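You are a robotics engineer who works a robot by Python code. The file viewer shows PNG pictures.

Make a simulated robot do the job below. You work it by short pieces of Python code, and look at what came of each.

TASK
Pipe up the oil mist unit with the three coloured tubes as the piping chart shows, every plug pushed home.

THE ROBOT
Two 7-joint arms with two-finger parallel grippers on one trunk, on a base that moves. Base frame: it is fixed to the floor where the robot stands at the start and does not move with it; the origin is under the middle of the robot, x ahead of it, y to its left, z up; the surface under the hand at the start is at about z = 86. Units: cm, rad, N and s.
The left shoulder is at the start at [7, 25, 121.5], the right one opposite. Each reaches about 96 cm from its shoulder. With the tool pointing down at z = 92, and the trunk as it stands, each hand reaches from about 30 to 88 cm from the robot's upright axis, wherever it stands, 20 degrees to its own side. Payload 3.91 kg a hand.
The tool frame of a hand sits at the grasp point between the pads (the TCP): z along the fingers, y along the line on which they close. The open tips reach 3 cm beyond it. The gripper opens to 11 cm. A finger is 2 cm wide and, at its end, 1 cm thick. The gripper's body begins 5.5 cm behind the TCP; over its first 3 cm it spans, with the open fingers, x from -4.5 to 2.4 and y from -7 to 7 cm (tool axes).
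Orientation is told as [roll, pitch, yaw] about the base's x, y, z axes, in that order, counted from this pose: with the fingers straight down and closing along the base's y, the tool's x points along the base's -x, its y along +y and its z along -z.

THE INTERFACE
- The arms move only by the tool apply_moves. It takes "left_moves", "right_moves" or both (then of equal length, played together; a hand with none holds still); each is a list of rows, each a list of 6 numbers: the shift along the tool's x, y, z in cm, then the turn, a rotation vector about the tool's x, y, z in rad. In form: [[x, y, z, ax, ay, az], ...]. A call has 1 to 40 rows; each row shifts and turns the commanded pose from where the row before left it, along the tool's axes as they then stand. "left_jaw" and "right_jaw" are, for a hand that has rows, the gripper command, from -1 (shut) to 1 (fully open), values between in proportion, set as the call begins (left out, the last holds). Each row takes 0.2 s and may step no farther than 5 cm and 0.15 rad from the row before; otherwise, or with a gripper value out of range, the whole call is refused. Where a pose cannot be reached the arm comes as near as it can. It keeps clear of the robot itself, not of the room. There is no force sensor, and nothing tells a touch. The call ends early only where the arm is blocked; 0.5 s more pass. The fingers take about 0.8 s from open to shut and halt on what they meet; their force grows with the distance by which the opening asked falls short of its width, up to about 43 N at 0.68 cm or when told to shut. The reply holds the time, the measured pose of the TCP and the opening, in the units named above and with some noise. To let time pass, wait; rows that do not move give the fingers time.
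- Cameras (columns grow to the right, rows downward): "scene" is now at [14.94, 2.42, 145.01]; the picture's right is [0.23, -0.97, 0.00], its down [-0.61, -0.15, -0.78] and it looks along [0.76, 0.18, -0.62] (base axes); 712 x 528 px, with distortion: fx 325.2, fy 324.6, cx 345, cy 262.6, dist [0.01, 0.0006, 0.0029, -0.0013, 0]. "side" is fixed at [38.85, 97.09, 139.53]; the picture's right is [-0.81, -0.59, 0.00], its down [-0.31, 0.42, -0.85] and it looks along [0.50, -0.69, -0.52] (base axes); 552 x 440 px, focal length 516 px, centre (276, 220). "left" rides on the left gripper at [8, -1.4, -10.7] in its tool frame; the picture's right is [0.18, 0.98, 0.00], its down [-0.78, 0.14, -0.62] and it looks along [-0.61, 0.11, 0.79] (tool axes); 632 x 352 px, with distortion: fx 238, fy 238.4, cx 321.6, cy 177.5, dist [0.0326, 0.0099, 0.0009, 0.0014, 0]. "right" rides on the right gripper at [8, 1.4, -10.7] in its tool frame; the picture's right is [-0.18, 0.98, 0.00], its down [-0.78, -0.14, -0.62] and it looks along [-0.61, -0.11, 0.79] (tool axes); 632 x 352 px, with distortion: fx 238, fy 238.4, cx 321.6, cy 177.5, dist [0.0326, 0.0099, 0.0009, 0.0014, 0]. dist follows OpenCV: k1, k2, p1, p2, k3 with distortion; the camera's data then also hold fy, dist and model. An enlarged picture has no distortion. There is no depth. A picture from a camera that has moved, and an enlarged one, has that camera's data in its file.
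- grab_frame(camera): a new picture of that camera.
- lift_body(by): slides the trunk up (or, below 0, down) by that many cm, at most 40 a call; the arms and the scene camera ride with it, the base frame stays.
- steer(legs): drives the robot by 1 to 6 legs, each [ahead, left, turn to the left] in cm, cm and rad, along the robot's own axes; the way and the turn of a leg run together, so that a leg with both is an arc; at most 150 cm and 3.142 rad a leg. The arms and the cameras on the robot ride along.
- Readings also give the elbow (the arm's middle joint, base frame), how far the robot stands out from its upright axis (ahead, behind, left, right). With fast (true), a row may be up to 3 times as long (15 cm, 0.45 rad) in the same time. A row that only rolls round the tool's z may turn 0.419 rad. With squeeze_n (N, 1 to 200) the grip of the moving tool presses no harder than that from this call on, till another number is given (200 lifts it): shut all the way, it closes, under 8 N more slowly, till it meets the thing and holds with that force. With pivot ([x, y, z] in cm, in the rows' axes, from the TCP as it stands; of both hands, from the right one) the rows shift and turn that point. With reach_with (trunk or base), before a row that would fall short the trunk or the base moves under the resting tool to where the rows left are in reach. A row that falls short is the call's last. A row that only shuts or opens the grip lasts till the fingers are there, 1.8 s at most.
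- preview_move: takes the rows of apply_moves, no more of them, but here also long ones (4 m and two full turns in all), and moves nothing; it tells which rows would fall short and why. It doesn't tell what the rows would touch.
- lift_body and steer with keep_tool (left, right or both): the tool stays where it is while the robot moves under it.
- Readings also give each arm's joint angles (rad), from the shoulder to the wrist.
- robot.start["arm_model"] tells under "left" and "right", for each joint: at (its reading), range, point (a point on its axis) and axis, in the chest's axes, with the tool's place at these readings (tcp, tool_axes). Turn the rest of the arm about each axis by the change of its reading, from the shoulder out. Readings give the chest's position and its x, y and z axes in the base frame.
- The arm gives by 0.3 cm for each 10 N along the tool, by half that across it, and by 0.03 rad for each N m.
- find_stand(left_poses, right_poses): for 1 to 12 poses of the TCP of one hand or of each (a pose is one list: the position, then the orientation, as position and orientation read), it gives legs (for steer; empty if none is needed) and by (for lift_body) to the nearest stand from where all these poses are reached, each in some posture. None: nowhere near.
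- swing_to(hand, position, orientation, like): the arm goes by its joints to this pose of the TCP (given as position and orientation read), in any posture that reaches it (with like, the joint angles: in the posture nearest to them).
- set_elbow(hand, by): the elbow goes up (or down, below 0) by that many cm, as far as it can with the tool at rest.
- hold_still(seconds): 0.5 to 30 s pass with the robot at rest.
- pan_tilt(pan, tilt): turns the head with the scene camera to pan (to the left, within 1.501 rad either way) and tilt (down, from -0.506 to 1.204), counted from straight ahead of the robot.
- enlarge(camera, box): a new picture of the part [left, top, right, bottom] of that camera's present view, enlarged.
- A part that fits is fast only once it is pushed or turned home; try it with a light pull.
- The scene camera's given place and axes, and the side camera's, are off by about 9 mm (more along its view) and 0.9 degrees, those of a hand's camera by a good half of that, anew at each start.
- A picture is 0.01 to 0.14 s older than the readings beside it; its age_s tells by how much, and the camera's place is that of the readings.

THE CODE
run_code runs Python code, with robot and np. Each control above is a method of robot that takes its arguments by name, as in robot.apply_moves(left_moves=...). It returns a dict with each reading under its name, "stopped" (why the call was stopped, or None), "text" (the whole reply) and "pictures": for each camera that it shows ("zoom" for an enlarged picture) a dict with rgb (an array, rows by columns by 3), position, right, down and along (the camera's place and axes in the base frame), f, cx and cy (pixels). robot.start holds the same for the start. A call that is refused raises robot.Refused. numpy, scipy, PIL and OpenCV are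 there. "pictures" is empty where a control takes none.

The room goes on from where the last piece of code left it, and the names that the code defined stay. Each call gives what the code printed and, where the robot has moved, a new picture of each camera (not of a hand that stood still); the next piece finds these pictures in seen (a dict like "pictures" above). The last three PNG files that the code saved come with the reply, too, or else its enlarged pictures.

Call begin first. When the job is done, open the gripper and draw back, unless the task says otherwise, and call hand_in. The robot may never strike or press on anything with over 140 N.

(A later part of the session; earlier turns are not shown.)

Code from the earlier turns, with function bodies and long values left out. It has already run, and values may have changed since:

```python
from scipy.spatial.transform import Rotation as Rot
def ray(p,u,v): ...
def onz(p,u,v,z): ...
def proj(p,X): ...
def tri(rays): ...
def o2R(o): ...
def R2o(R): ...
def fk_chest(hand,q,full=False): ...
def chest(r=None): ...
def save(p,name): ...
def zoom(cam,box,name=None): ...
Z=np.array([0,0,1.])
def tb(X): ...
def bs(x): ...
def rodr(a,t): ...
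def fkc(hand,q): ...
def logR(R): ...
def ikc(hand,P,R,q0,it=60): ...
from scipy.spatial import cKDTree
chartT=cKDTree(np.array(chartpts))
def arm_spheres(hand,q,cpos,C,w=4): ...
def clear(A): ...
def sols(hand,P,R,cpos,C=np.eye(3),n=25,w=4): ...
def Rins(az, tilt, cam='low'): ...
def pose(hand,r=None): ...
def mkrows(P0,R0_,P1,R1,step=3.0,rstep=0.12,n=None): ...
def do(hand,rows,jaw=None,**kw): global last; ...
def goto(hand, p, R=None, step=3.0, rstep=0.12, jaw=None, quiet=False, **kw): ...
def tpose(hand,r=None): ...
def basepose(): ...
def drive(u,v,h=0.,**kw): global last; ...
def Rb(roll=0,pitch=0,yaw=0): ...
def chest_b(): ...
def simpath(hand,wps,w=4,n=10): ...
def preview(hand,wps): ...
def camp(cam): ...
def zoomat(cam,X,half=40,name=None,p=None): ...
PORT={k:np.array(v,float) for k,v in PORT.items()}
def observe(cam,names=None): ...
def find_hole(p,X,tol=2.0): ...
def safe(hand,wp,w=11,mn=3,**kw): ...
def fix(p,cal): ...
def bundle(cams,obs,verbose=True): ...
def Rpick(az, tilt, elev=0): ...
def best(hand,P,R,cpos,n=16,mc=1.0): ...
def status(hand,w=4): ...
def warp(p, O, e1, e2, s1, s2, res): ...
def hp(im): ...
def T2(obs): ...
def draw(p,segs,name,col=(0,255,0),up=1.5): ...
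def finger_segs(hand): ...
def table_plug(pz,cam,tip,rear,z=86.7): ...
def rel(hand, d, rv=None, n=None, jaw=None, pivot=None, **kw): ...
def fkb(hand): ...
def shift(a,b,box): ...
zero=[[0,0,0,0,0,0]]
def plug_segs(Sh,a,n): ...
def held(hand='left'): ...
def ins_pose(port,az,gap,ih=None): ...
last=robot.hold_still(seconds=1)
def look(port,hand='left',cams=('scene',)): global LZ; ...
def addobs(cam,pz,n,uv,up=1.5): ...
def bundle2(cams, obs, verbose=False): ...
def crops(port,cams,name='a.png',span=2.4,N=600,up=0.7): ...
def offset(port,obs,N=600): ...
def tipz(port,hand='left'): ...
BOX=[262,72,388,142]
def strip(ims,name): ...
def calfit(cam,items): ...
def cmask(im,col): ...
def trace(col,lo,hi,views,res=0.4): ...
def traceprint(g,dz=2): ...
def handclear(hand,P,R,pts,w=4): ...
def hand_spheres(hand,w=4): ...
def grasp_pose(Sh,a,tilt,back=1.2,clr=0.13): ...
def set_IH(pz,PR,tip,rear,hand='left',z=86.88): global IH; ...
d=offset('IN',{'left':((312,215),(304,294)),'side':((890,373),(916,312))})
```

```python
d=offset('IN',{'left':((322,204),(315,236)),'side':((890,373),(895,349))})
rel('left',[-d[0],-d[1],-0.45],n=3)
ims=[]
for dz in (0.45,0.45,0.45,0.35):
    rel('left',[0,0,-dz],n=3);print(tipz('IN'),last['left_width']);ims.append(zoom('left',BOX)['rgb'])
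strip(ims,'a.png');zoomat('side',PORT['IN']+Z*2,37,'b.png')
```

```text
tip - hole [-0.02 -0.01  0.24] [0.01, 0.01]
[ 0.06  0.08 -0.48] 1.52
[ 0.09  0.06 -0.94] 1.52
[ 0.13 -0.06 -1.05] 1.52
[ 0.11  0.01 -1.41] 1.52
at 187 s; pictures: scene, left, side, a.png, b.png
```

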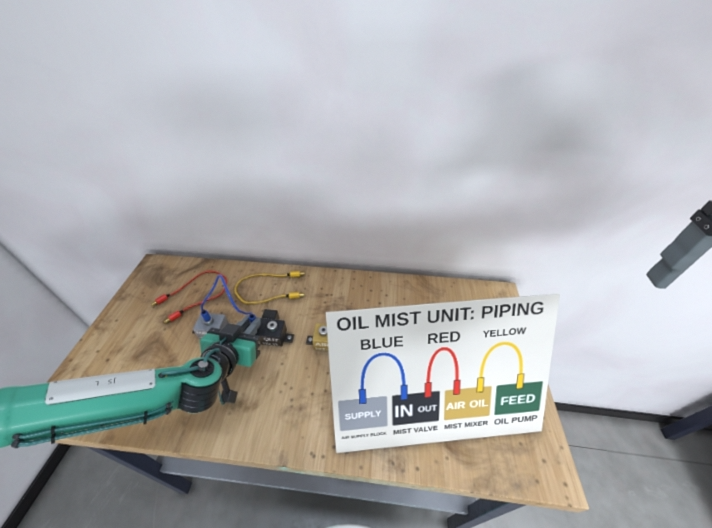

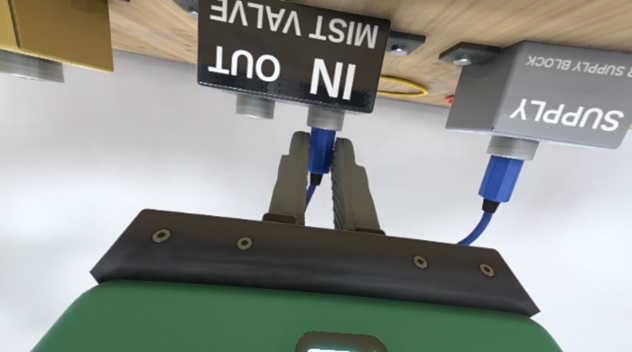

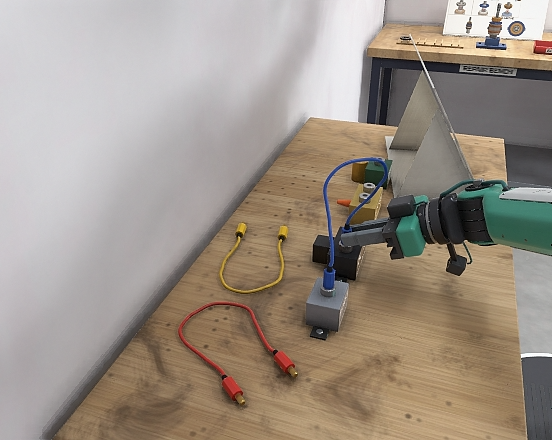

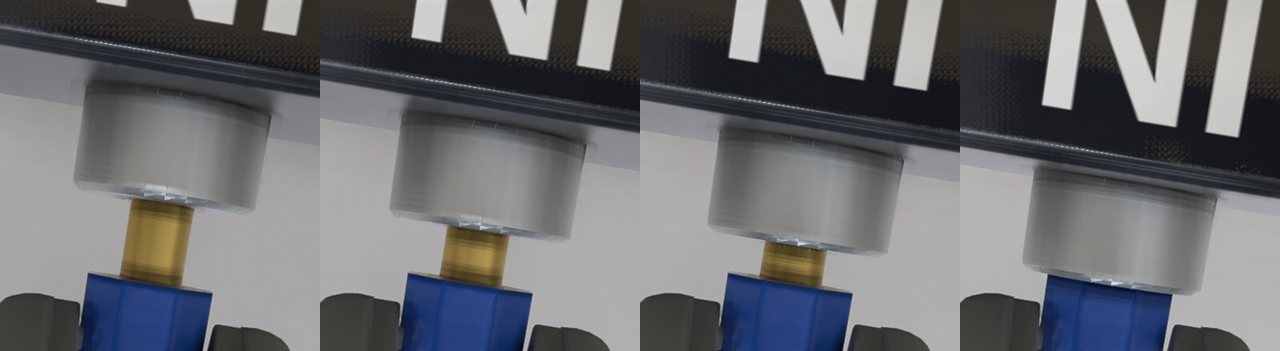

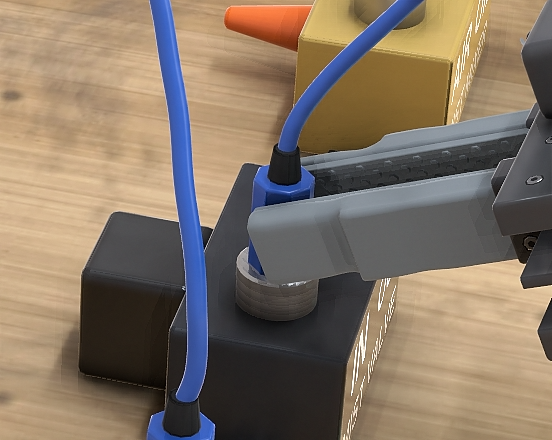

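```python
def finish(port,cmd,hand='left',jaw=-0.35,box=None):
    box=box or BOX;ims=[]
    for to in (-2.2,-1.15,-1.45):
        rel(hand,[0,0,to-cmd],n=4);cmd=to;print(to,tipz(port,hand),last[hand+'_width']);ims.append(zoom(hand,box)['rgb'])
    return ims
def release(ims,hand='left',jaw=-0.35,back=2.5,box=None):
    box=box or BOX
    do(hand,zero*4,jaw=jaw);P,R=tpose(hand);h=-R[:,2].copy();h[2]=0;h/=np.linalg.norm(h)
    rel(hand,h*back+Z*0.3,n=4);ims.append(zoom(hand,box)['rgb']);strip(ims,'a.png');return h
ims=finish('IN',-1.91);h=release(ims)
rel('left',h*5+Z*4)
zoomat('side',[77,15,99],80,'b.png')
```

```text
-2.2 [ 0.11 -0.01 -1.42] 1.52
-1.15 [ 0.1   0.01 -1.4 ] 1.52
-1.45 [ 0.11  0.   -1.4 ] 1.52
at 194 s; pictures: scene, left, side, a.png, b.png
```

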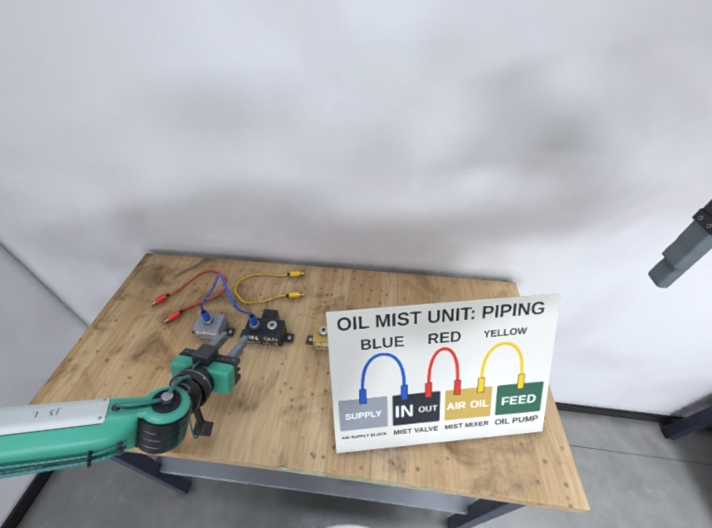

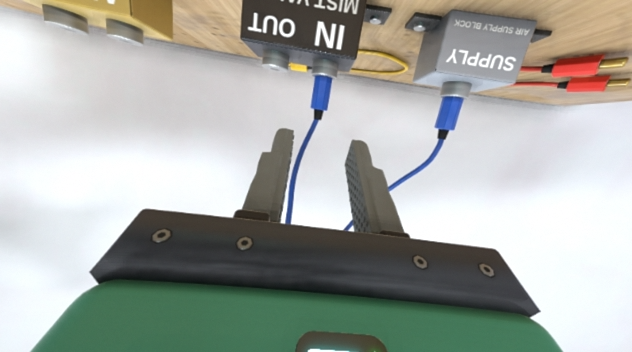

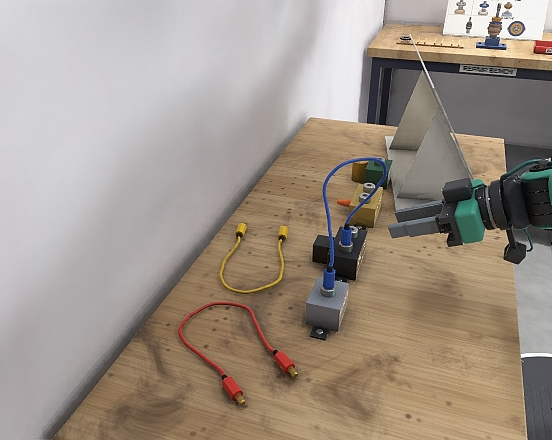

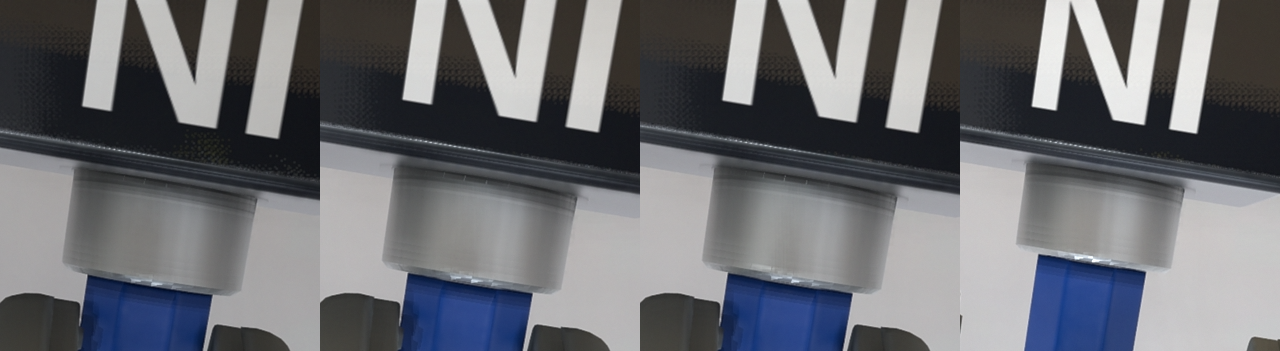

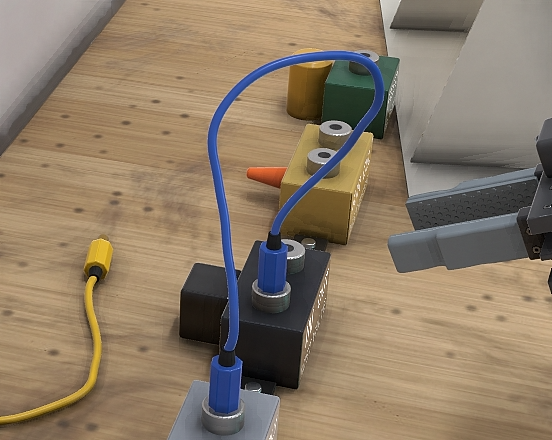

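```python
p1=zoomat('side',[77,15,100],90);p2=zoomat('scene',[77,15,100],80);p3=camp('left')
blue=trace('blue',(66,5,92),(88,28,116),[(p1,'side'),(p2,'scene')],0.3);traceprint(blue)
TUBES=[blue[::3]];tubeT=cKDTree(np.vstack(TUBES))
def clear(A):
    ch=(chartT.query(A[:,:3])[0]-A[:,3]).min()
    wl=(102.5-A[:,0]-A[:,3]).min()
    B=A[12:];tbz=(B[:,2]-B[:,3]-86).min()
    tu=(tubeT.query(A[:,:3])[0]-A[:,3]).min()
    return ch,wl,tbz,tu
def best(hand,P,R,cpos,n=12,w=3):
    o=sols(hand,P,R,np.array(cpos,float),n=n,w=w)
    o=[s for s in o if s[2][2]<0]
    o.sort(key=lambda s:-min(s[0]*15,s[1][0],s[1][1],s[1][3]+1))
    return [(round(float(s[0]),2),np.array(s[1]).round(1).tolist(),s[2].round(2).tolist()) for s in o[:1]]
def ihp(t):
    t=np.radians(t);a=np.array([np.cos(t),0,np.sin(t)]);return dict(a=a,Sh=np.array([0,0,2.9])+a*1.2)
for port,az,pt in [('OIL',45,45),('FEED',45,25),('FEED',45,35),('AIR',55,45)]:
    P,R=ins_pose(port,az,-1.4,ihp(pt))
    for v0 in (-10,-20,-30):
        for zc in (128,138):
            print(port,az,pt,v0,zc,best('left',P,R,[20.5,v0,zc]))
```

```text
92.0 [[77.6, 23.3, 92.9], [78.2, 12.2, 92.9]]
94.0 [[77.5, 23.2, 94.8], [78.2, 13.0, 94.9]]
96.0 [[77.7, 13.3, 97.1], [76.9, 22.1, 97.3]]
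98.0 [[76.6, 21.5, 99.0], [75.8, 11.7, 99.1], [79.7, 16.5, 99.0]]
100.0 [[74.4, 10.8, 101.0], [80.0, 16.7, 101.0], [77.4, 20.5, 100.9]]
102.0 [[73.2, 10.2, 103.0], [75.0, 19.3, 103.1], [79.9, 18.0, 103.1]]
104.0 [[80.1, 17.4, 105.0], [72.7, 11.1, 105.0], [73.4, 18.0, 105.0]]
106.0 [[72.3, 16.8, 107.0], [76.2, 14.1, 107.3]]
108.0 [[75.1, 15.2, 108.6]]
OIL 45 45 -10 128 [(0.18, [7.0, 8.7, 8.6, 5.4], [1.67, 0.18, -2.39, 1.19, -0.18, 1.11, 1.06])]
OIL 45 45 -10 138 [(0.55, [7.0, 8.5, 8.6, 2.6], [1.23, 0.26, -1.82, 0.99, 2.31, -1.25, -1.9])]
OIL 45 45 -20 128 [(0.34, [7.0, 8.7, 8.6, 4.6], [1.61, 0.43, -2.23, 1.25, -0.44, 1.21, 1.09])]
OIL 45 45 -20 138 [(0.26, [7.0, 8.9, 8.6, 6.4], [1.45, 0.34, -2.3, 1.06, -0.38, 1.17, 0.94])]
OIL 45 45 -30 128 [(0.21, [7.0, 8.9, 8.6, 5.9], [1.67, 0.55, -2.36, 1.24, -0.4, 1.28, 0.93])]
OIL 45 45 -30 138 [(0.5, [7.0, 8.9, 8.6, 5.8], [1.35, 0.54, -2.06, 1.05, -0.65, 1.32, 0.94])]
FEED 45 25 -10 128 [(0.13, [4.6, 5.5, 2.6, 1.6], [0.86, -0.18, -0.48, 0.72, -1.78, 1.88, 1.42])]
FEED 45 25 -10 138 []
FEED 45 25 -20 128 [(0.57, [4.6, 5.7, 2.6, 3.7], [1.36, 0.21, -2.0, 0.91, -0.29, 1.43, 1.09])]
FEED 45 25 -20 138 [(0.32, [4.6, 5.7, 2.6, 5.1], [0.96, 0.07, -1.2, 0.55, 2.03, -1.69, -2.02])]
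FEED 45 25 -30 128 [(0.34, [4.6, 5.7, 2.6, 1.3], [1.09, 0.41, -1.36, 0.98, -0.84, 1.66, 1.27])]
FEED 45 25 -30 138 [(0.43, [4.6, 5.4, 2.6, 9.5], [1.21, 0.24, -2.06, 0.67, -0.31, 1.57, 0.87])]
FEED 45 35 -10 128 [(0.39, [4.5, 7.0, 5.6, 6.0], [1.47, -0.01, -2.16, 0.86, -0.2, 1.26, 1.16])]
FEED 45 35 -10 138 [(0.3, [4.5, 6.9, 5.6, 5.5], [0.98, -0.11, -1.15, 0.52, 1.82, -1.55, -1.91])]
FEED 45 35 -20 128 [(0.56, [4.5, 6.7, 5.6, 1.2], [1.2, 0.28, -1.51, 1.04, -0.89, 1.45, 1.38])]
FEED 45 35 -20 138 [(0.32, [4.5, 6.9, 5.6, 4.7], [0.86, 0.09, -0.92, 0.78, -1.51, 1.69, 1.28])]
FEED 45 35 -30 128 [(0.52, [4.5, 6.9, 5.6, 3.9], [1.25, 0.46, -1.61, 1.12, 2.35, -1.48, -1.87])]
FEED 45 35 -30 138 [(0.49, [4.5, 7.0, 5.6, 7.5], [1.06, 0.35, -1.51, 0.88, -0.95, 1.52, 1.14])]
AIR 55 45 -10 128 [(0.16, [8.6, 10.7, 8.6, 1.1], [1.6, 0.41, -2.18, 1.33, 2.7, -1.02, -1.86])]
AIR 55 45 -10 138 [(0.39, [8.6, 10.9, 8.6, 1.9], [1.41, 0.34, -2.18, 1.14, -0.45, 1.0, 1.16])]
AIR 55 45 -20 128 [(0.34, [8.6, 10.9, 8.6, 1.4], [1.62, 0.58, -2.23, 1.34, -0.45, 1.11, 1.17])]
AIR 55 45 -20 138 [(0.38, [8.6, 10.9, 8.6, 2.1], [1.41, 0.51, -2.18, 1.16, -0.49, 1.09, 1.06])]
AIR 55 45 -30 128 [(0.56, [8.6, 10.7, 8.6, -1.7], [1.25, 0.81, -1.57, 1.29, 2.21, -1.45, -1.85])]
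AIR 55 45 -30 138 [(0.27, [8.6, 10.8, 8.6, 2.3], [1.38, 0.65, -2.14, 1.1, 2.6, -1.22, -2.18])]
at 194 s; pictures: 400_zoom.png, 402_zoom.png
```

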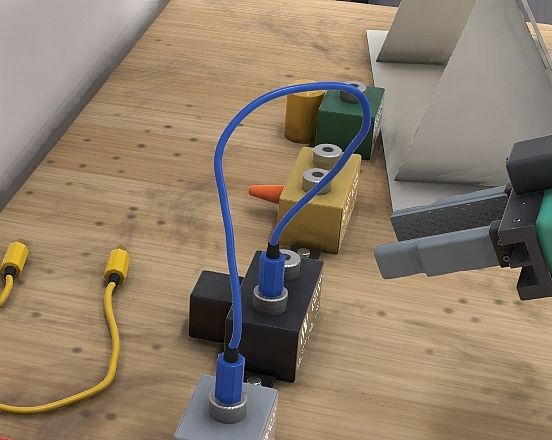

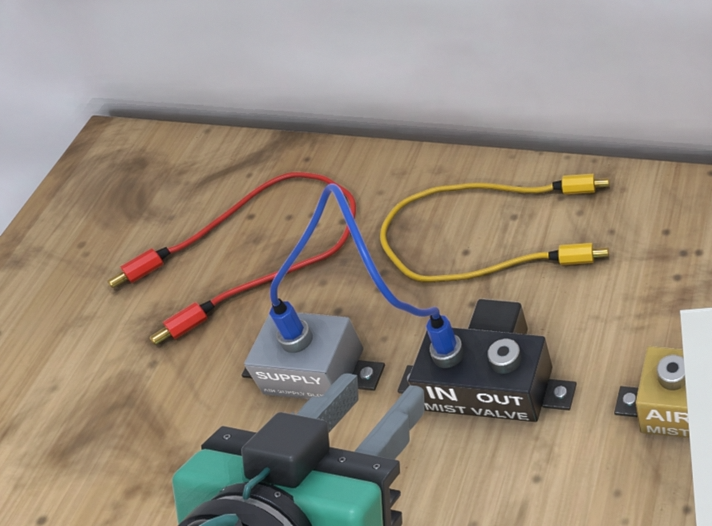

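```python
def ssafe(hand,wp,w=4,mn=2,tmn=0.5,**kw):
    o=simpath(hand,[wp],w)
    if o[0][0] and o[0][1][:3].min()>mn and o[0][1][3]>tmn and preview(hand,[wp]):
        goto(hand,*wp,**kw);return True
    print('   skipped');return False
def simpath(hand,wps,w=4,n=10):
    c,C=chest_b();q=np.array(last[hand+'_joint angles']);P0,Rc=tpose(hand);out=[]
    for P1,R1 in wps:
        P1=np.array(P1,float);rv=logR(Rc.T@R1);mn=np.full(4,99.);okall=True
        for t in np.linspace(0,1,n+1)[1:]:
            q,ok=ikc(hand,C.T@(P0+(P1-P0)*t-c),C.T@Rc@Rot.from_rotvec(rv*t).as_matrix(),q);okall&=ok
            mn=np.minimum(mn,clear(arm_spheres(hand,q,c,C,w)))
        print('  sim ok',okall,'clear chart/wall/bench/tubes',mn.round(1),'q',q.round(2));P0,Rc=P1,R1;out.append((okall,mn))
    return out
R=Rpick(-90,35)
wps=[(np.array([64,16,116]),Rins(180,35)),(np.array([70,16,122]),Rpick(-130,10)),(np.array([88,8,118]),Rpick(-90,25)),(np.array([90,7,100]),R)]
simpath('left',wps+[(np.array([90.5,8,89.2]),R),(np.array([87,0,89.7]),R)])
for wp in wps[:3]:
    if not ssafe('left',wp): break
status('left')
```

```text
sim ok True clear chart/wall/bench/tubes [17.6 32.2  9.4  3.5] q [ 1.13  1.45 -1.31  2.5   0.84 -1.22  1.16]
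  sim ok True clear chart/wall/bench/tubes [21.9 24.3 33.8  8.3] q [ 1.33  1.12 -1.17  1.94  1.72 -1.76  1.69]
  sim ok True clear chart/wall/bench/tubes [22.3  8.2 35.2  8.5] q [ 1.3   0.76 -1.17  1.38  1.71 -1.5   2.14]
  sim ok True clear chart/wall/bench/tubes [22.9  6.2 16.1  4.7] q [ 1.04  0.65 -1.16  1.1   1.76 -1.25  1.83]
  sim ok True clear chart/wall/bench/tubes [22.4  5.7  5.3 -1.4] q [ 0.95  0.51 -1.16  0.81  1.77 -1.18  1.59]
  sim ok True clear chart/wall/bench/tubes [14.8  6.1  5.4 -5.2] q [ 0.91  0.53 -1.21  1.07  1.69 -1.07  1.83]
  sim ok True clear chart/wall/bench/tubes [17.6 32.2  9.4  3.5] q [ 1.13  1.45 -1.31  2.5   0.84 -1.22  1.16]
  preview: every row is in reach
left at [ 63.91  16.02 115.91] err [-0.09  0.02 -0.09] rot err [ 0.002 -0.     0.001] w 3.54 q [ 1.08  1.45 -1.25  2.52  0.84 -1.24  1.17]
  sim ok True clear chart/wall/bench/tubes [21.9 24.3 33.7  8.3] q [ 1.29  1.11 -1.12  1.94  1.7  -1.78  1.7 ]
  preview: every row is in reach
left at [ 70.01  15.71 121.92] err [ 0.01 -0.29 -0.08] rot err [-0.002 -0.003 -0.001] w 3.54 q [ 1.32  1.12 -1.15  1.96  1.72 -1.77  1.72]
  sim ok True clear chart/wall/bench/tubes [22.2  8.2 35.2  8.5] q [ 1.29  0.76 -1.15  1.39  1.7  -1.51  2.15]
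  preview: every row is in reach
left at [ 88.06   8.   118.17] err [ 0.06 -0.    0.17] rot err [-0.002  0.     0.002] w 3.54 q [ 1.28  0.76 -1.14  1.4   1.69 -1.51  2.16]
left clear chart/wall/bench [23.   8.5 35.6 12.7] elbow [ 55.9  34.1 129.4] chest [ 20.5 -17.5 137. ] q [ 1.28  0.76 -1.14  1.4   1.69 -1.51  2.16]
at 200 s; pictures: scene, left, side
```

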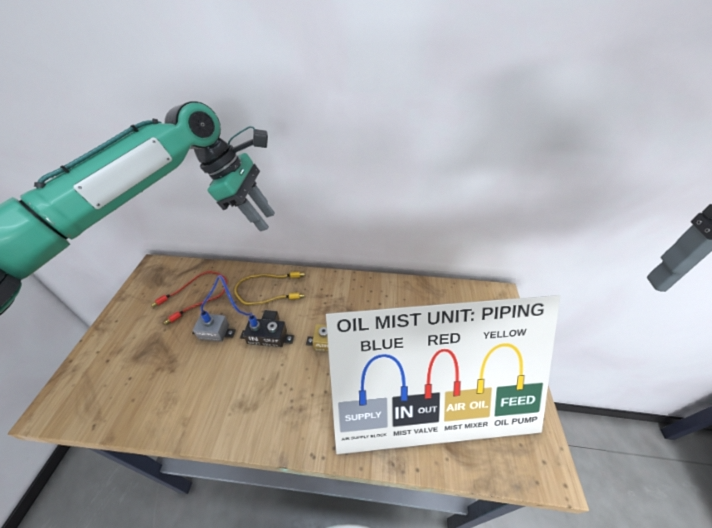

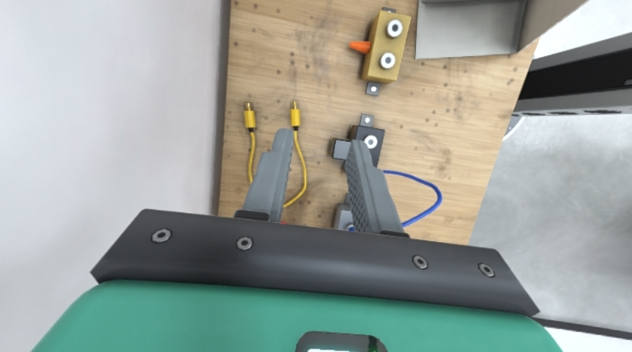

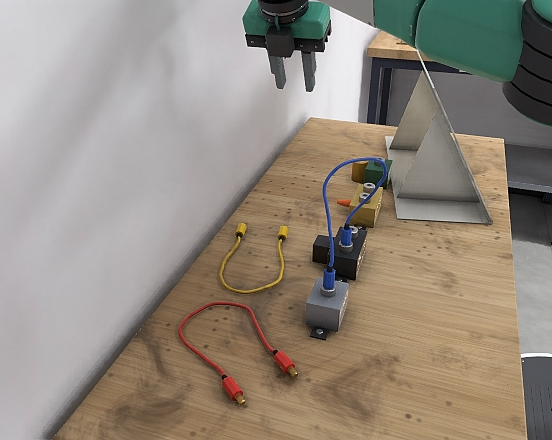

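```python
blue2=blue[~((blue[:,0]>79)&(blue[:,2]<101))]
q=fix(seen['left'],'left')
print([tb(onz(q,*uv,86.88)).round(1) for uv in [(249,103),(252,132),(295,101),(296,130)]],'edge',tb(onz(q,229,30,86.05)).round(1),tb(onz(q,221,180,86.05)).round(1))
for v in (6,-4,-12,-20):
    for t in (30,40):
        G,RG=grasp_pose(np.array([93.5,v-1.5,86.88]),np.array([0,-1,0]),t)
        for v0 in (-18,-5):
            print(v,t,v0,best('left',G,RG,[20.5,v0,136],n=14))
```

```text
[array([98.8,  4.2, 86.9]), array([97.8,  9.1, 86.9]), array([91.1,  2.6, 86.9]), array([90.2,  7.5, 86.9])] edge [103.   -6.4  86. ] [102.8  18.9  86. ]
6 30 -18 [(0.65, [22.7, 2.7, 5.9, -3.3], [0.89, 0.36, -0.72, 0.7, 1.3, -1.36, 1.59])]
6 30 -5 [(0.71, [24.6, 2.7, 5.9, 1.7], [1.19, 0.31, -1.72, 0.75, -1.05, 0.96, -1.39])]
6 40 -18 [(0.37, [24.7, 2.7, 4.7, 0.7], [1.27, 0.4, -2.2, 0.56, -0.22, 1.06, -1.94])]
6 40 -5 [(0.01, [24.7, 2.7, 4.7, 2.8], [1.38, 0.18, -2.55, 0.68, 0.17, 0.88, -1.94])]
-4 30 -18 [(0.37, [18.5, 2.7, 5.9, 2.9], [1.35, 0.29, -2.2, 0.75, -0.51, 0.85, -1.59])]
-4 30 -5 [(0.48, [20.1, 2.7, 5.9, 1.3], [1.29, 0.09, -2.08, 0.65, -0.69, 0.84, -1.39])]
-4 40 -18 [(0.07, [19.7, 2.7, 4.7, 0.1], [1.28, 0.32, -2.12, 0.67, 2.79, -0.92, 1.36])]
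-4 40 -5 [(0.48, [20.2, 2.7, 4.7, -1.8], [1.18, 0.15, -1.8, 0.61, 2.38, -0.89, 1.62])]
-12 30 -18 [(0.63, [13.0, 2.7, 5.9, 2.3], [1.14, 0.23, -1.56, 0.71, -1.24, 0.99, -1.3])]
-12 30 -5 [(0.32, [13.6, 2.7, 5.9, 3.0], [1.2, -0.09, -1.87, 0.43, -0.92, 0.92, -1.32])]
-12 40 -18 [(0.32, [14.2, 2.7, 4.7, 3.8], [1.31, 0.18, -2.24, 0.66, -0.22, 0.85, -1.74])]
-12 40 -5 [(0.29, [15.1, 2.7, 4.7, 1.9], [1.25, -0.09, -2.27, 0.42, -0.2, 0.86, -1.63])]
-20 30 -18 [(0.39, [4.6, 2.7, 5.9, 5.4], [0.94, -0.01, -0.82, 0.59, -1.99, 1.2, -1.27])]
-20 30 -5 []
-20 40 -18 [(0.48, [7.8, 2.7, 4.7, 3.8], [1.02, 0.08, -1.23, 0.56, -1.37, 1.03, -1.41])]
-20 40 -5 []
at 200 s; pictures: none, as the robot has not moved
```

```python
last=robot.set_elbow(hand='left',by=7);status('left')
G,RG=grasp_pose(np.array([90.8,4.0,86.88]),np.array([0.18,-0.98,0]),10)
simpath('left',[(G+Z*3.5,RG),(G,RG),(G+[-3,-9,0.4],RG),(G+[-3.5,-19,0.4],RG)])
ssafe('left',(G+Z*3.5,RG),step=2,jaw=-0.3);status('left')
Pz=zoomat('left',[90.5,5.5,86.9],42,'a.png')
```

```text
left clear chart/wall/bench [22.9  8.6 35.6 12.9] elbow [ 55.9  35.2 136.9] chest [ 20.5 -17.7 137.5] q [ 1.55  0.81 -1.59  1.41  1.93 -1.29  2.11]
  sim ok True clear chart/wall/bench/tubes [21.3  5.8 11.3  3.2] q [ 1.29  0.52 -1.79  1.07  1.66 -1.02  2.27]
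  sim ok True clear chart/wall/bench/tubes [20.8  5.8  7.8  0.5] q [ 1.23  0.48 -1.79  0.99  1.67 -0.98  2.22]
  sim ok True clear chart/wall/bench/tubes [13.8  6.1  7.8  0.7] q [ 1.25  0.41 -1.84  1.13  1.58 -0.96  2.47]
  sim ok True clear chart/wall/bench/tubes [7.7 8.9 8.2 3.4] q [ 1.25  0.23 -1.84  1.06  1.55 -0.97  2.6 ]
  sim ok True clear chart/wall/bench/tubes [21.3  5.8 11.3  3.2] q [ 1.29  0.52 -1.79  1.07  1.66 -1.02  2.27]
  preview: every row is in reach
left at [90.52  5.8  93.1 ] err [0.03 0.13 0.29] rot err [ 0.001  0.004 -0.   ] w 3.85 q [ 1.3   0.55 -1.78  1.12  1.64 -1.03  2.3 ]
left clear chart/wall/bench [21.3  6.2 11.9  3.5] elbow [ 60.6  26.7 126.5] chest [ 20.6 -17.6 137. ] q [ 1.3   0.55 -1.78  1.12  1.64 -1.03  2.3 ]
at 205 s; pictures: scene, left, side, a.png
```

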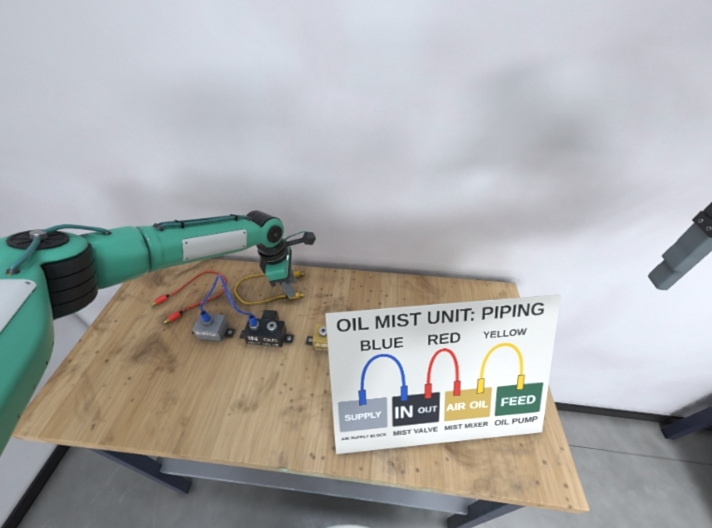

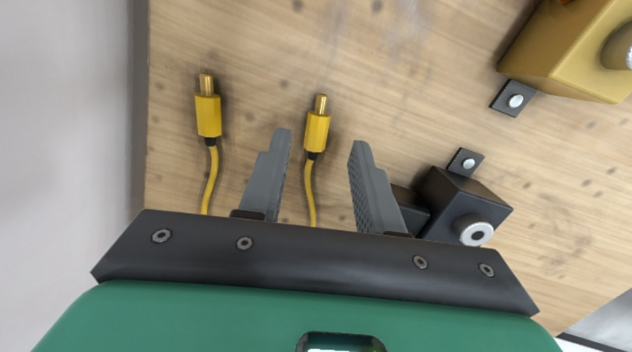

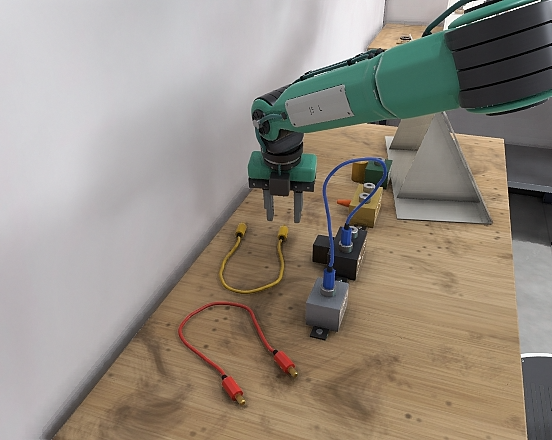

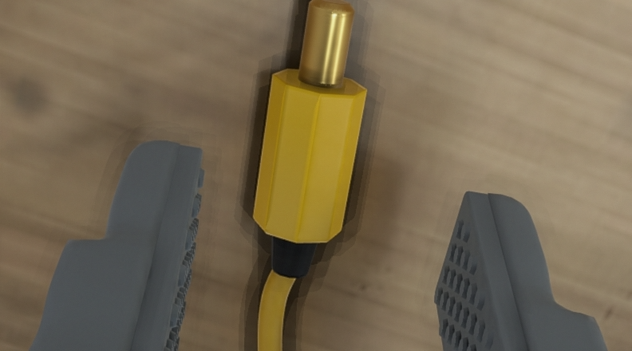

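```python
Sh,a=table_plug(Pz,'left',(331,6),(289,268),86.88)
G,RG=grasp_pose(Sh,a,10,back=1.4,clr=0.2)
goto('left',G,RG,step=0.8)
do('left',zero*2,jaw=-0.55);do('left',zero*4,jaw=-1);print(last['left_width'])
if 1.3<last['left_width']<1.8:
    goto('left',G+[-3,-8,0.4],Rpick(-85,10),step=0.7);zoomat('side',[90,5,87],70,'a.png')
    goto('left',G+[-3.5,-18,0.4],Rpick(-88,10),step=0.7);zoomat('side',[90,-3,87],70,'b.png')
status('left')
```

```text
length 4.92 shoulder [91.04  3.99 86.88] az -78.7
left at [90.64  5.81 89.18] err [-0.02 -0.04 -0.2 ] rot err [-0.006 -0.001 -0.006] w 3.85 q [ 1.24  0.5  -1.77  1.03  1.63 -1.    2.27]
1.53
left at [87.5  -2.1  89.99] err [-0.16  0.04  0.21] rot err [0.001 0.004 0.001] w 1.53 q [ 1.27  0.45 -1.82  1.18  1.59 -0.98  2.37]
left at [ 87.22 -12.24  89.66] err [ 0.06 -0.09 -0.12] rot err [0.002 0.004 0.   ] w 1.53 q [ 1.26  0.26 -1.82  1.09  1.56 -1.    2.44]
left clear chart/wall/bench [8.6 9.3 8.5 6.4] elbow [ 64.   16.2 124.3] chest [ 20.6 -17.8 136.7] q [ 1.26  0.26 -1.82  1.09  1.56 -1.    2.44]
at 215 s; pictures: scene, left, side, a.png, b.png
```

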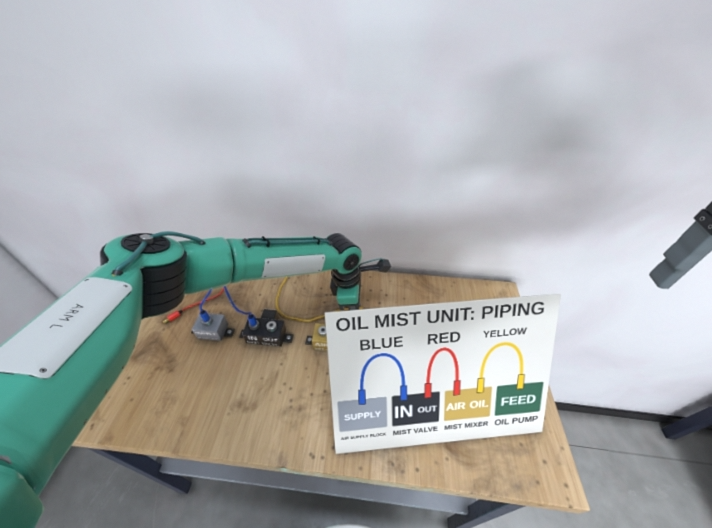

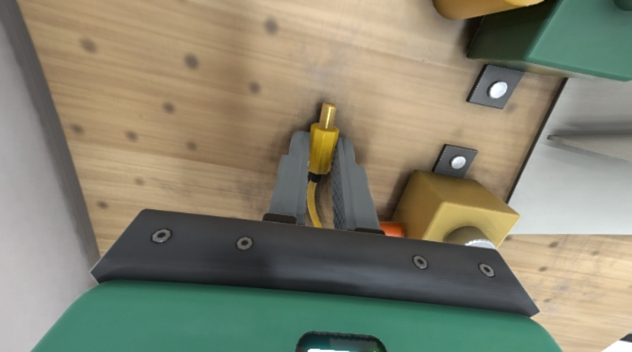

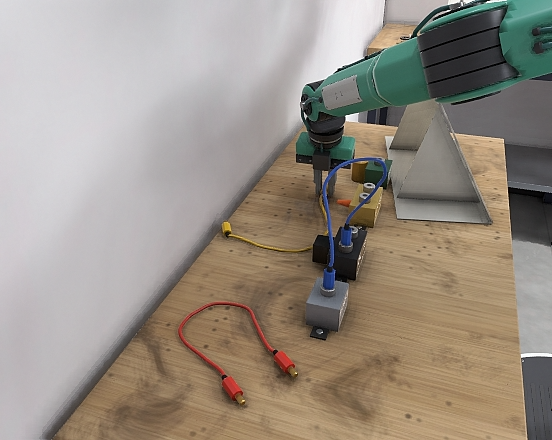

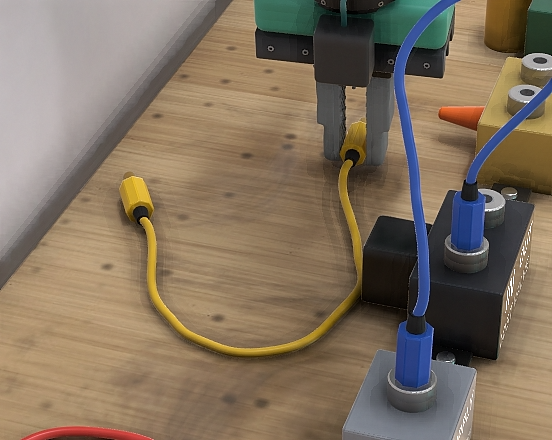

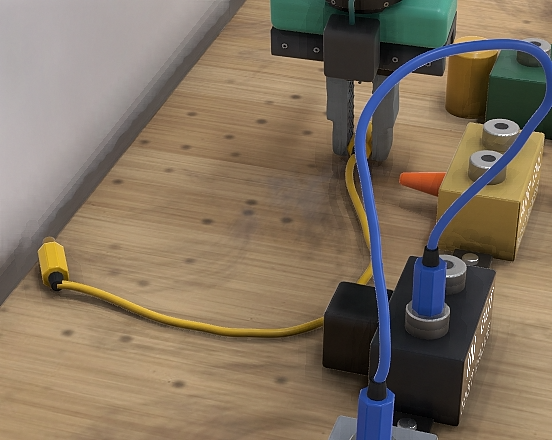

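```python
ssafe('left',(np.array([86,-20,102]),Rpick(-90,10,10)),step=0.8);zoomat('side',[92,-5,92],90,'a.png')
ssafe('left',(np.array([85,-26,111]),Rpick(-95,10,20)),step=0.7);zoomat('side',[92,-5,92],90,'b.png')
```

```text
sim ok True clear chart/wall/bench/tubes [8.5 9.1 9.3 6.9] q [ 1.37  0.26 -1.7   1.25  1.65 -1.05  2.5 ]
  preview: every row is in reach
left at [ 85.99 -19.75 102.2 ] err [-0.01  0.25  0.2 ] rot err [-0.002 -0.004 -0.002] w 1.53 q [ 1.38  0.27 -1.7   1.27  1.65 -1.05  2.52]
  sim ok True clear chart/wall/bench/tubes [ 8.5 10.2 20.7 13.8] q [ 1.42  0.23 -1.57  1.28  1.77 -1.07  2.44]
  preview: every row is in reach
left at [ 84.9  -26.09 110.91] err [-0.1  -0.09 -0.09] rot err [0.002 0.005 0.001] w 1.53 q [ 1.41  0.23 -1.57  1.3   1.75 -1.06  2.45]
at 224 s; pictures: scene, left, side, a.png, b.png
```

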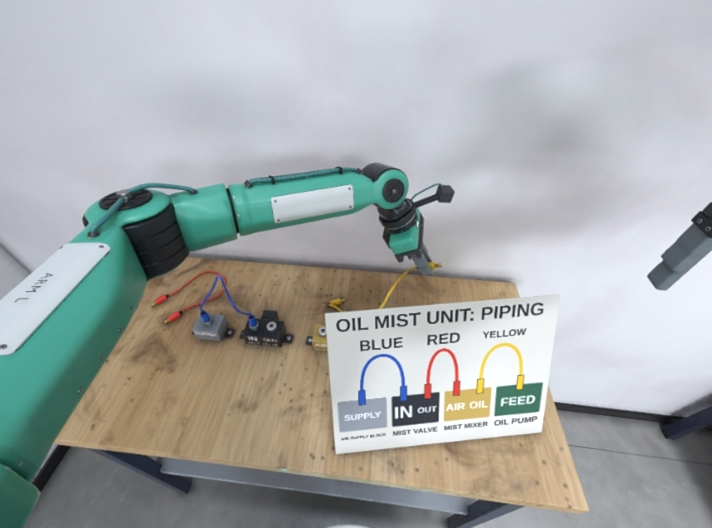

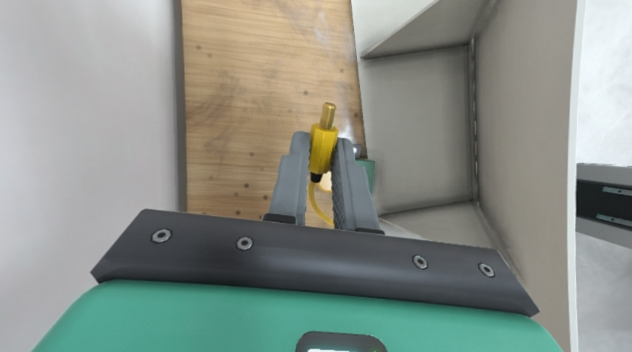

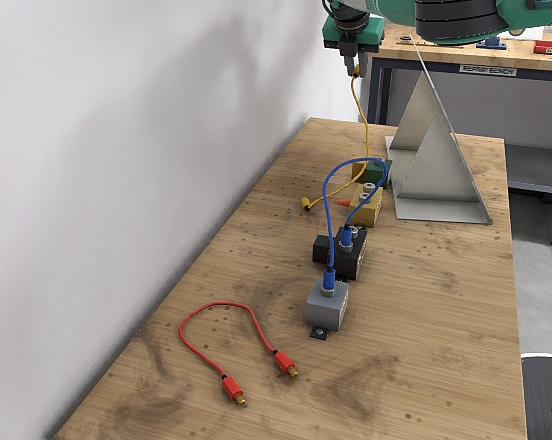

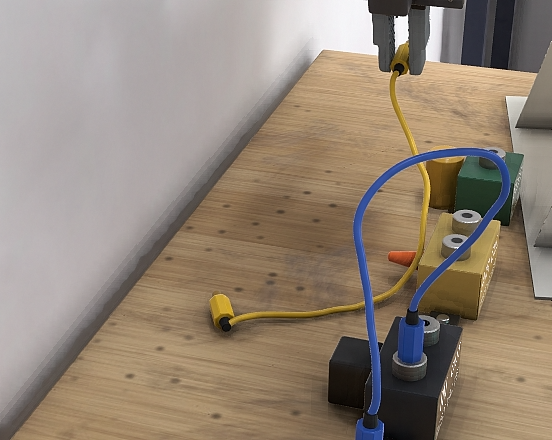

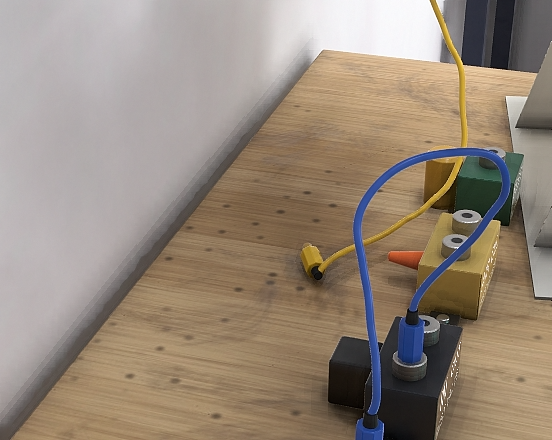

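```python
ssafe('left',(np.array([91,-24,109]),Rpick(-85,10,15)),step=0.7);zoomat('side',[92,-10,92],80,'a.png')
drive(20,-29);status('left');status('right',11)
zoomat('side',[92,-10,92],80,'b.png')
```

```text
sim ok True clear chart/wall/bench/tubes [ 9.1  5.5 26.2 15.8] q [ 1.42  0.16 -1.6   1.08  1.73 -1.09  2.49]
  preview: every row is in reach
left at [ 91.06 -23.97 108.99] err [ 0.06  0.03 -0.01] rot err [-0.004 -0.002  0.003] w 1.53 q [ 1.43  0.16 -1.61  1.08  1.73 -1.09  2.5 ]
base [ 20.541 -28.591   0.007] None
left clear chart/wall/bench [11.4  5.4 26.5 20.1] elbow [ 66.2   0.6 130.9] chest [ 20.8 -29.3 136.9] q [ 1.43  0.16 -1.6   1.08  1.74 -1.1   2.49]
right clear chart/wall/bench [25.1 33.9 43.8 71.6] elbow [ 41.6 -90.9 141.6] chest [ 20.8 -29.3 136.9] q [ 1.86  1.24 -1.37  2.15 -1.22  1.91 -2.15]
at 229 s; pictures: scene, right, left, side, a.png, b.png
```

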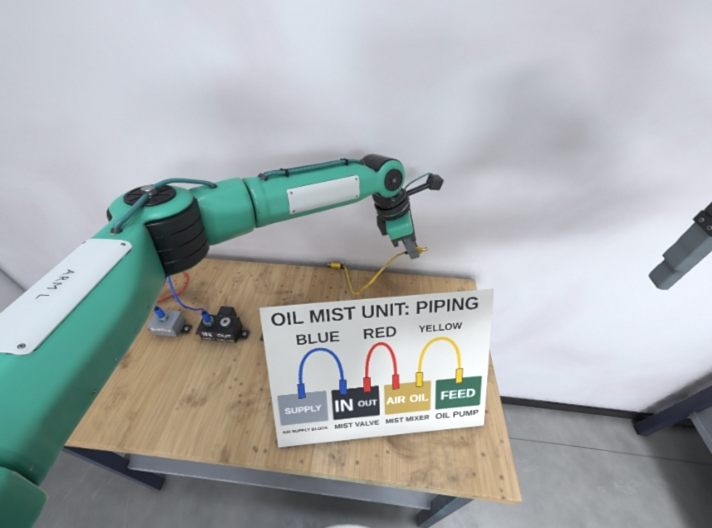

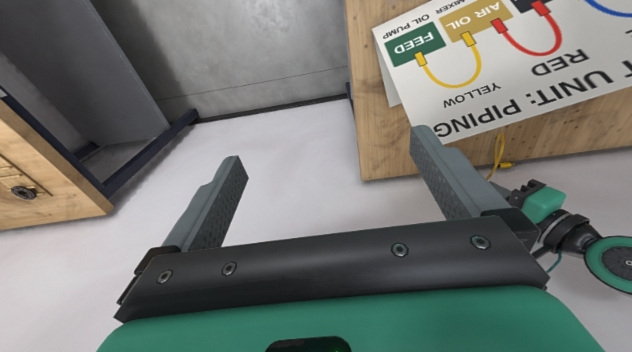

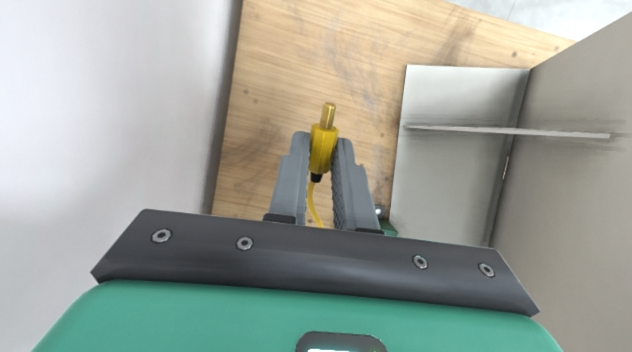

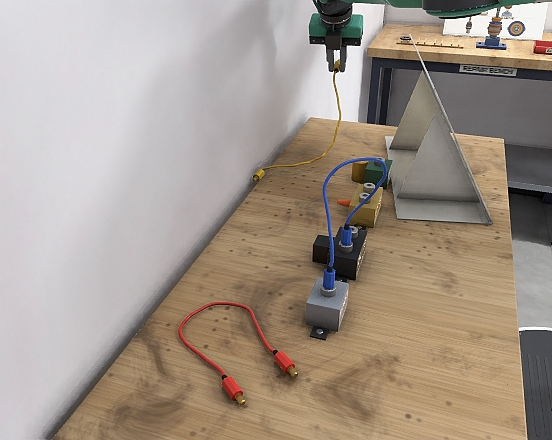

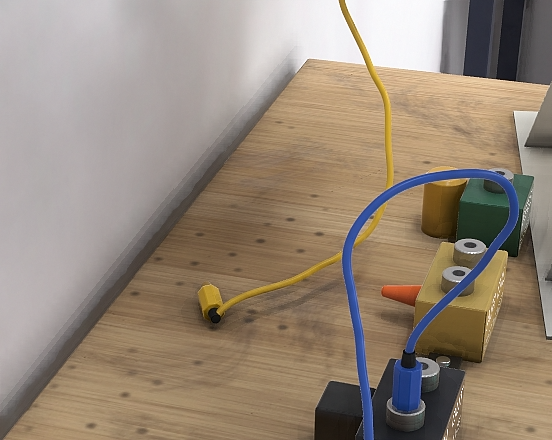

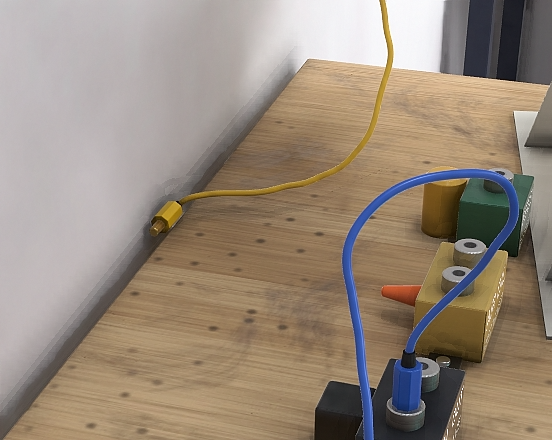

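```python
ssafe('left',(np.array([91,-36,109]),Rpick(-62,10,15)),step=0.7,rstep=0.03);zoomat('side',[92,-20,92],70,'a.png')
simpath('left',[(np.array([92,-40,99]),Rpick(-60,10,5)),(np.array([92,-42,89.8]),Rpick(-60,10,0))])
```

```text
sim ok True clear chart/wall/bench/tubes [ 9.9  5.2 26.1 20. ] q [ 1.71  0.1  -2.12  1.2   1.98 -0.7   3.  ]
  preview: every row is in reach
left at [ 90.82 -35.75 109.09] err [-0.18  0.25  0.09] rot err [ 0.002 -0.     0.004] w 1.53 q [ 1.18  0.15 -1.19  1.22  1.15 -1.28  3.  ]
  sim ok True clear chart/wall/bench/tubes [ 2.   4.1 17.1 14.3] q [ 1.15 -0.09 -1.28  0.79  1.11 -1.24  2.91]
  sim ok False clear chart/wall/bench/tubes [-2.1  3.6  8.4 20.1] q [ 1.14 -0.39 -1.48  0.16  1.33 -1.06  2.64]
at 232 s; pictures: scene, left, side, a.png
```

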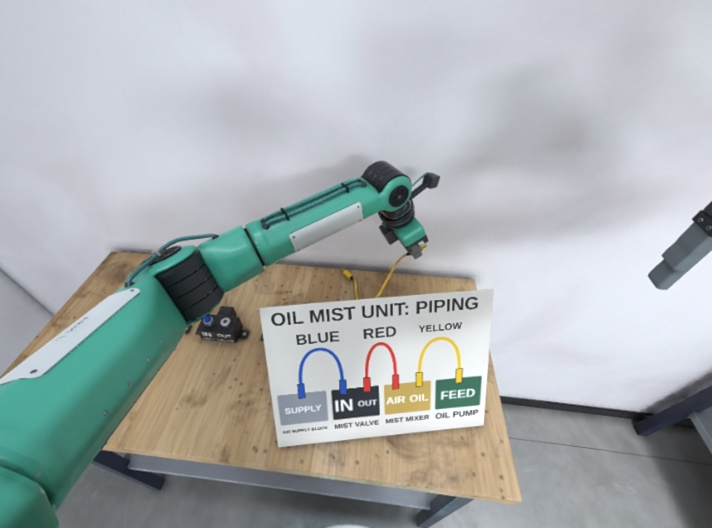

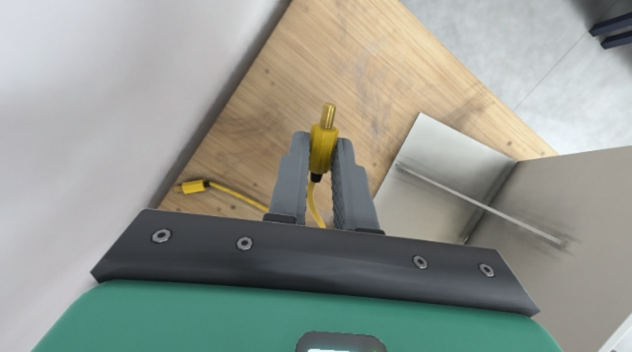

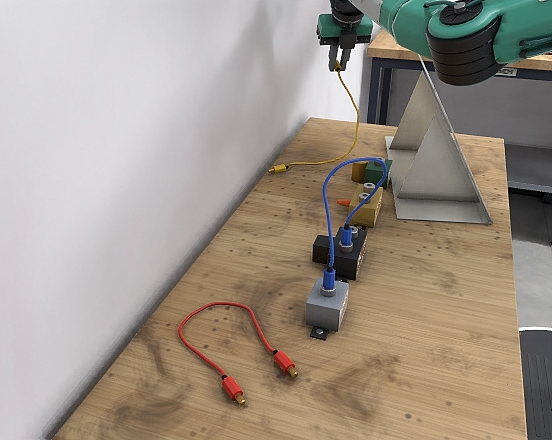

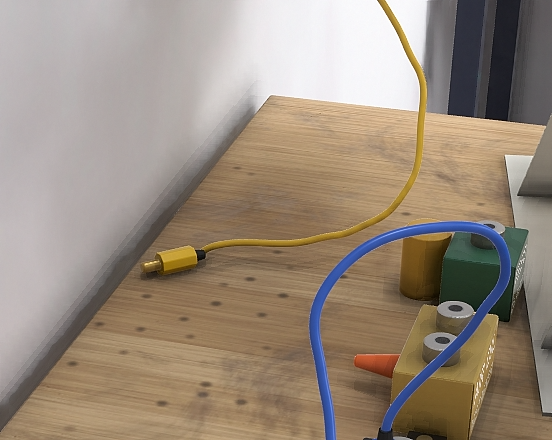

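```python
ssafe('left',(np.array([88,-28,120]),Rpick(-80,10,15)),step=0.7,rstep=0.04);zoomat('side',[92,-12,95],80,'a.png')
ssafe('left',(np.array([89,-10,127]),Rpick(-80,10,15)),step=0.6,rstep=0.04);last=robot.hold_still(seconds=2);zoomat('side',[92,-5,95],80,'b.png')
status('left')
```

```text
sim ok True clear chart/wall/bench/tubes [ 6.1  6.9 27.4 13.6] q [ 1.27  0.33 -1.09  1.39  1.4  -1.49  2.7 ]
  preview: every row is in reach
left at [ 88.09 -28.07 120.  ] err [ 0.09 -0.07  0.  ] rot err [-0.005 -0.004 -0.006] w 1.53 q [ 1.28  0.33 -1.09  1.41  1.4  -1.49  2.72]
  sim ok True clear chart/wall/bench/tubes [13.7  7.7 33.9 14.4] q [ 1.33  0.61 -0.97  1.41  1.57 -1.65  2.49]
  preview: every row is in reach
left at [ 88.95  -9.84 126.97] err [-0.05  0.16 -0.03] rot err [-0.004  0.006  0.004] w 1.53 q [ 1.32  0.62 -0.95  1.44  1.55 -1.66  2.5 ]
left clear chart/wall/bench [20.4  8.4 36.7 17.6] elbow [ 59.5  18.  129.6] chest [ 20.7 -29.1 137. ] q [ 1.31  0.62 -0.94  1.45  1.56 -1.65  2.5 ]
at 249 s; pictures: scene, left, side, a.png, b.png
```

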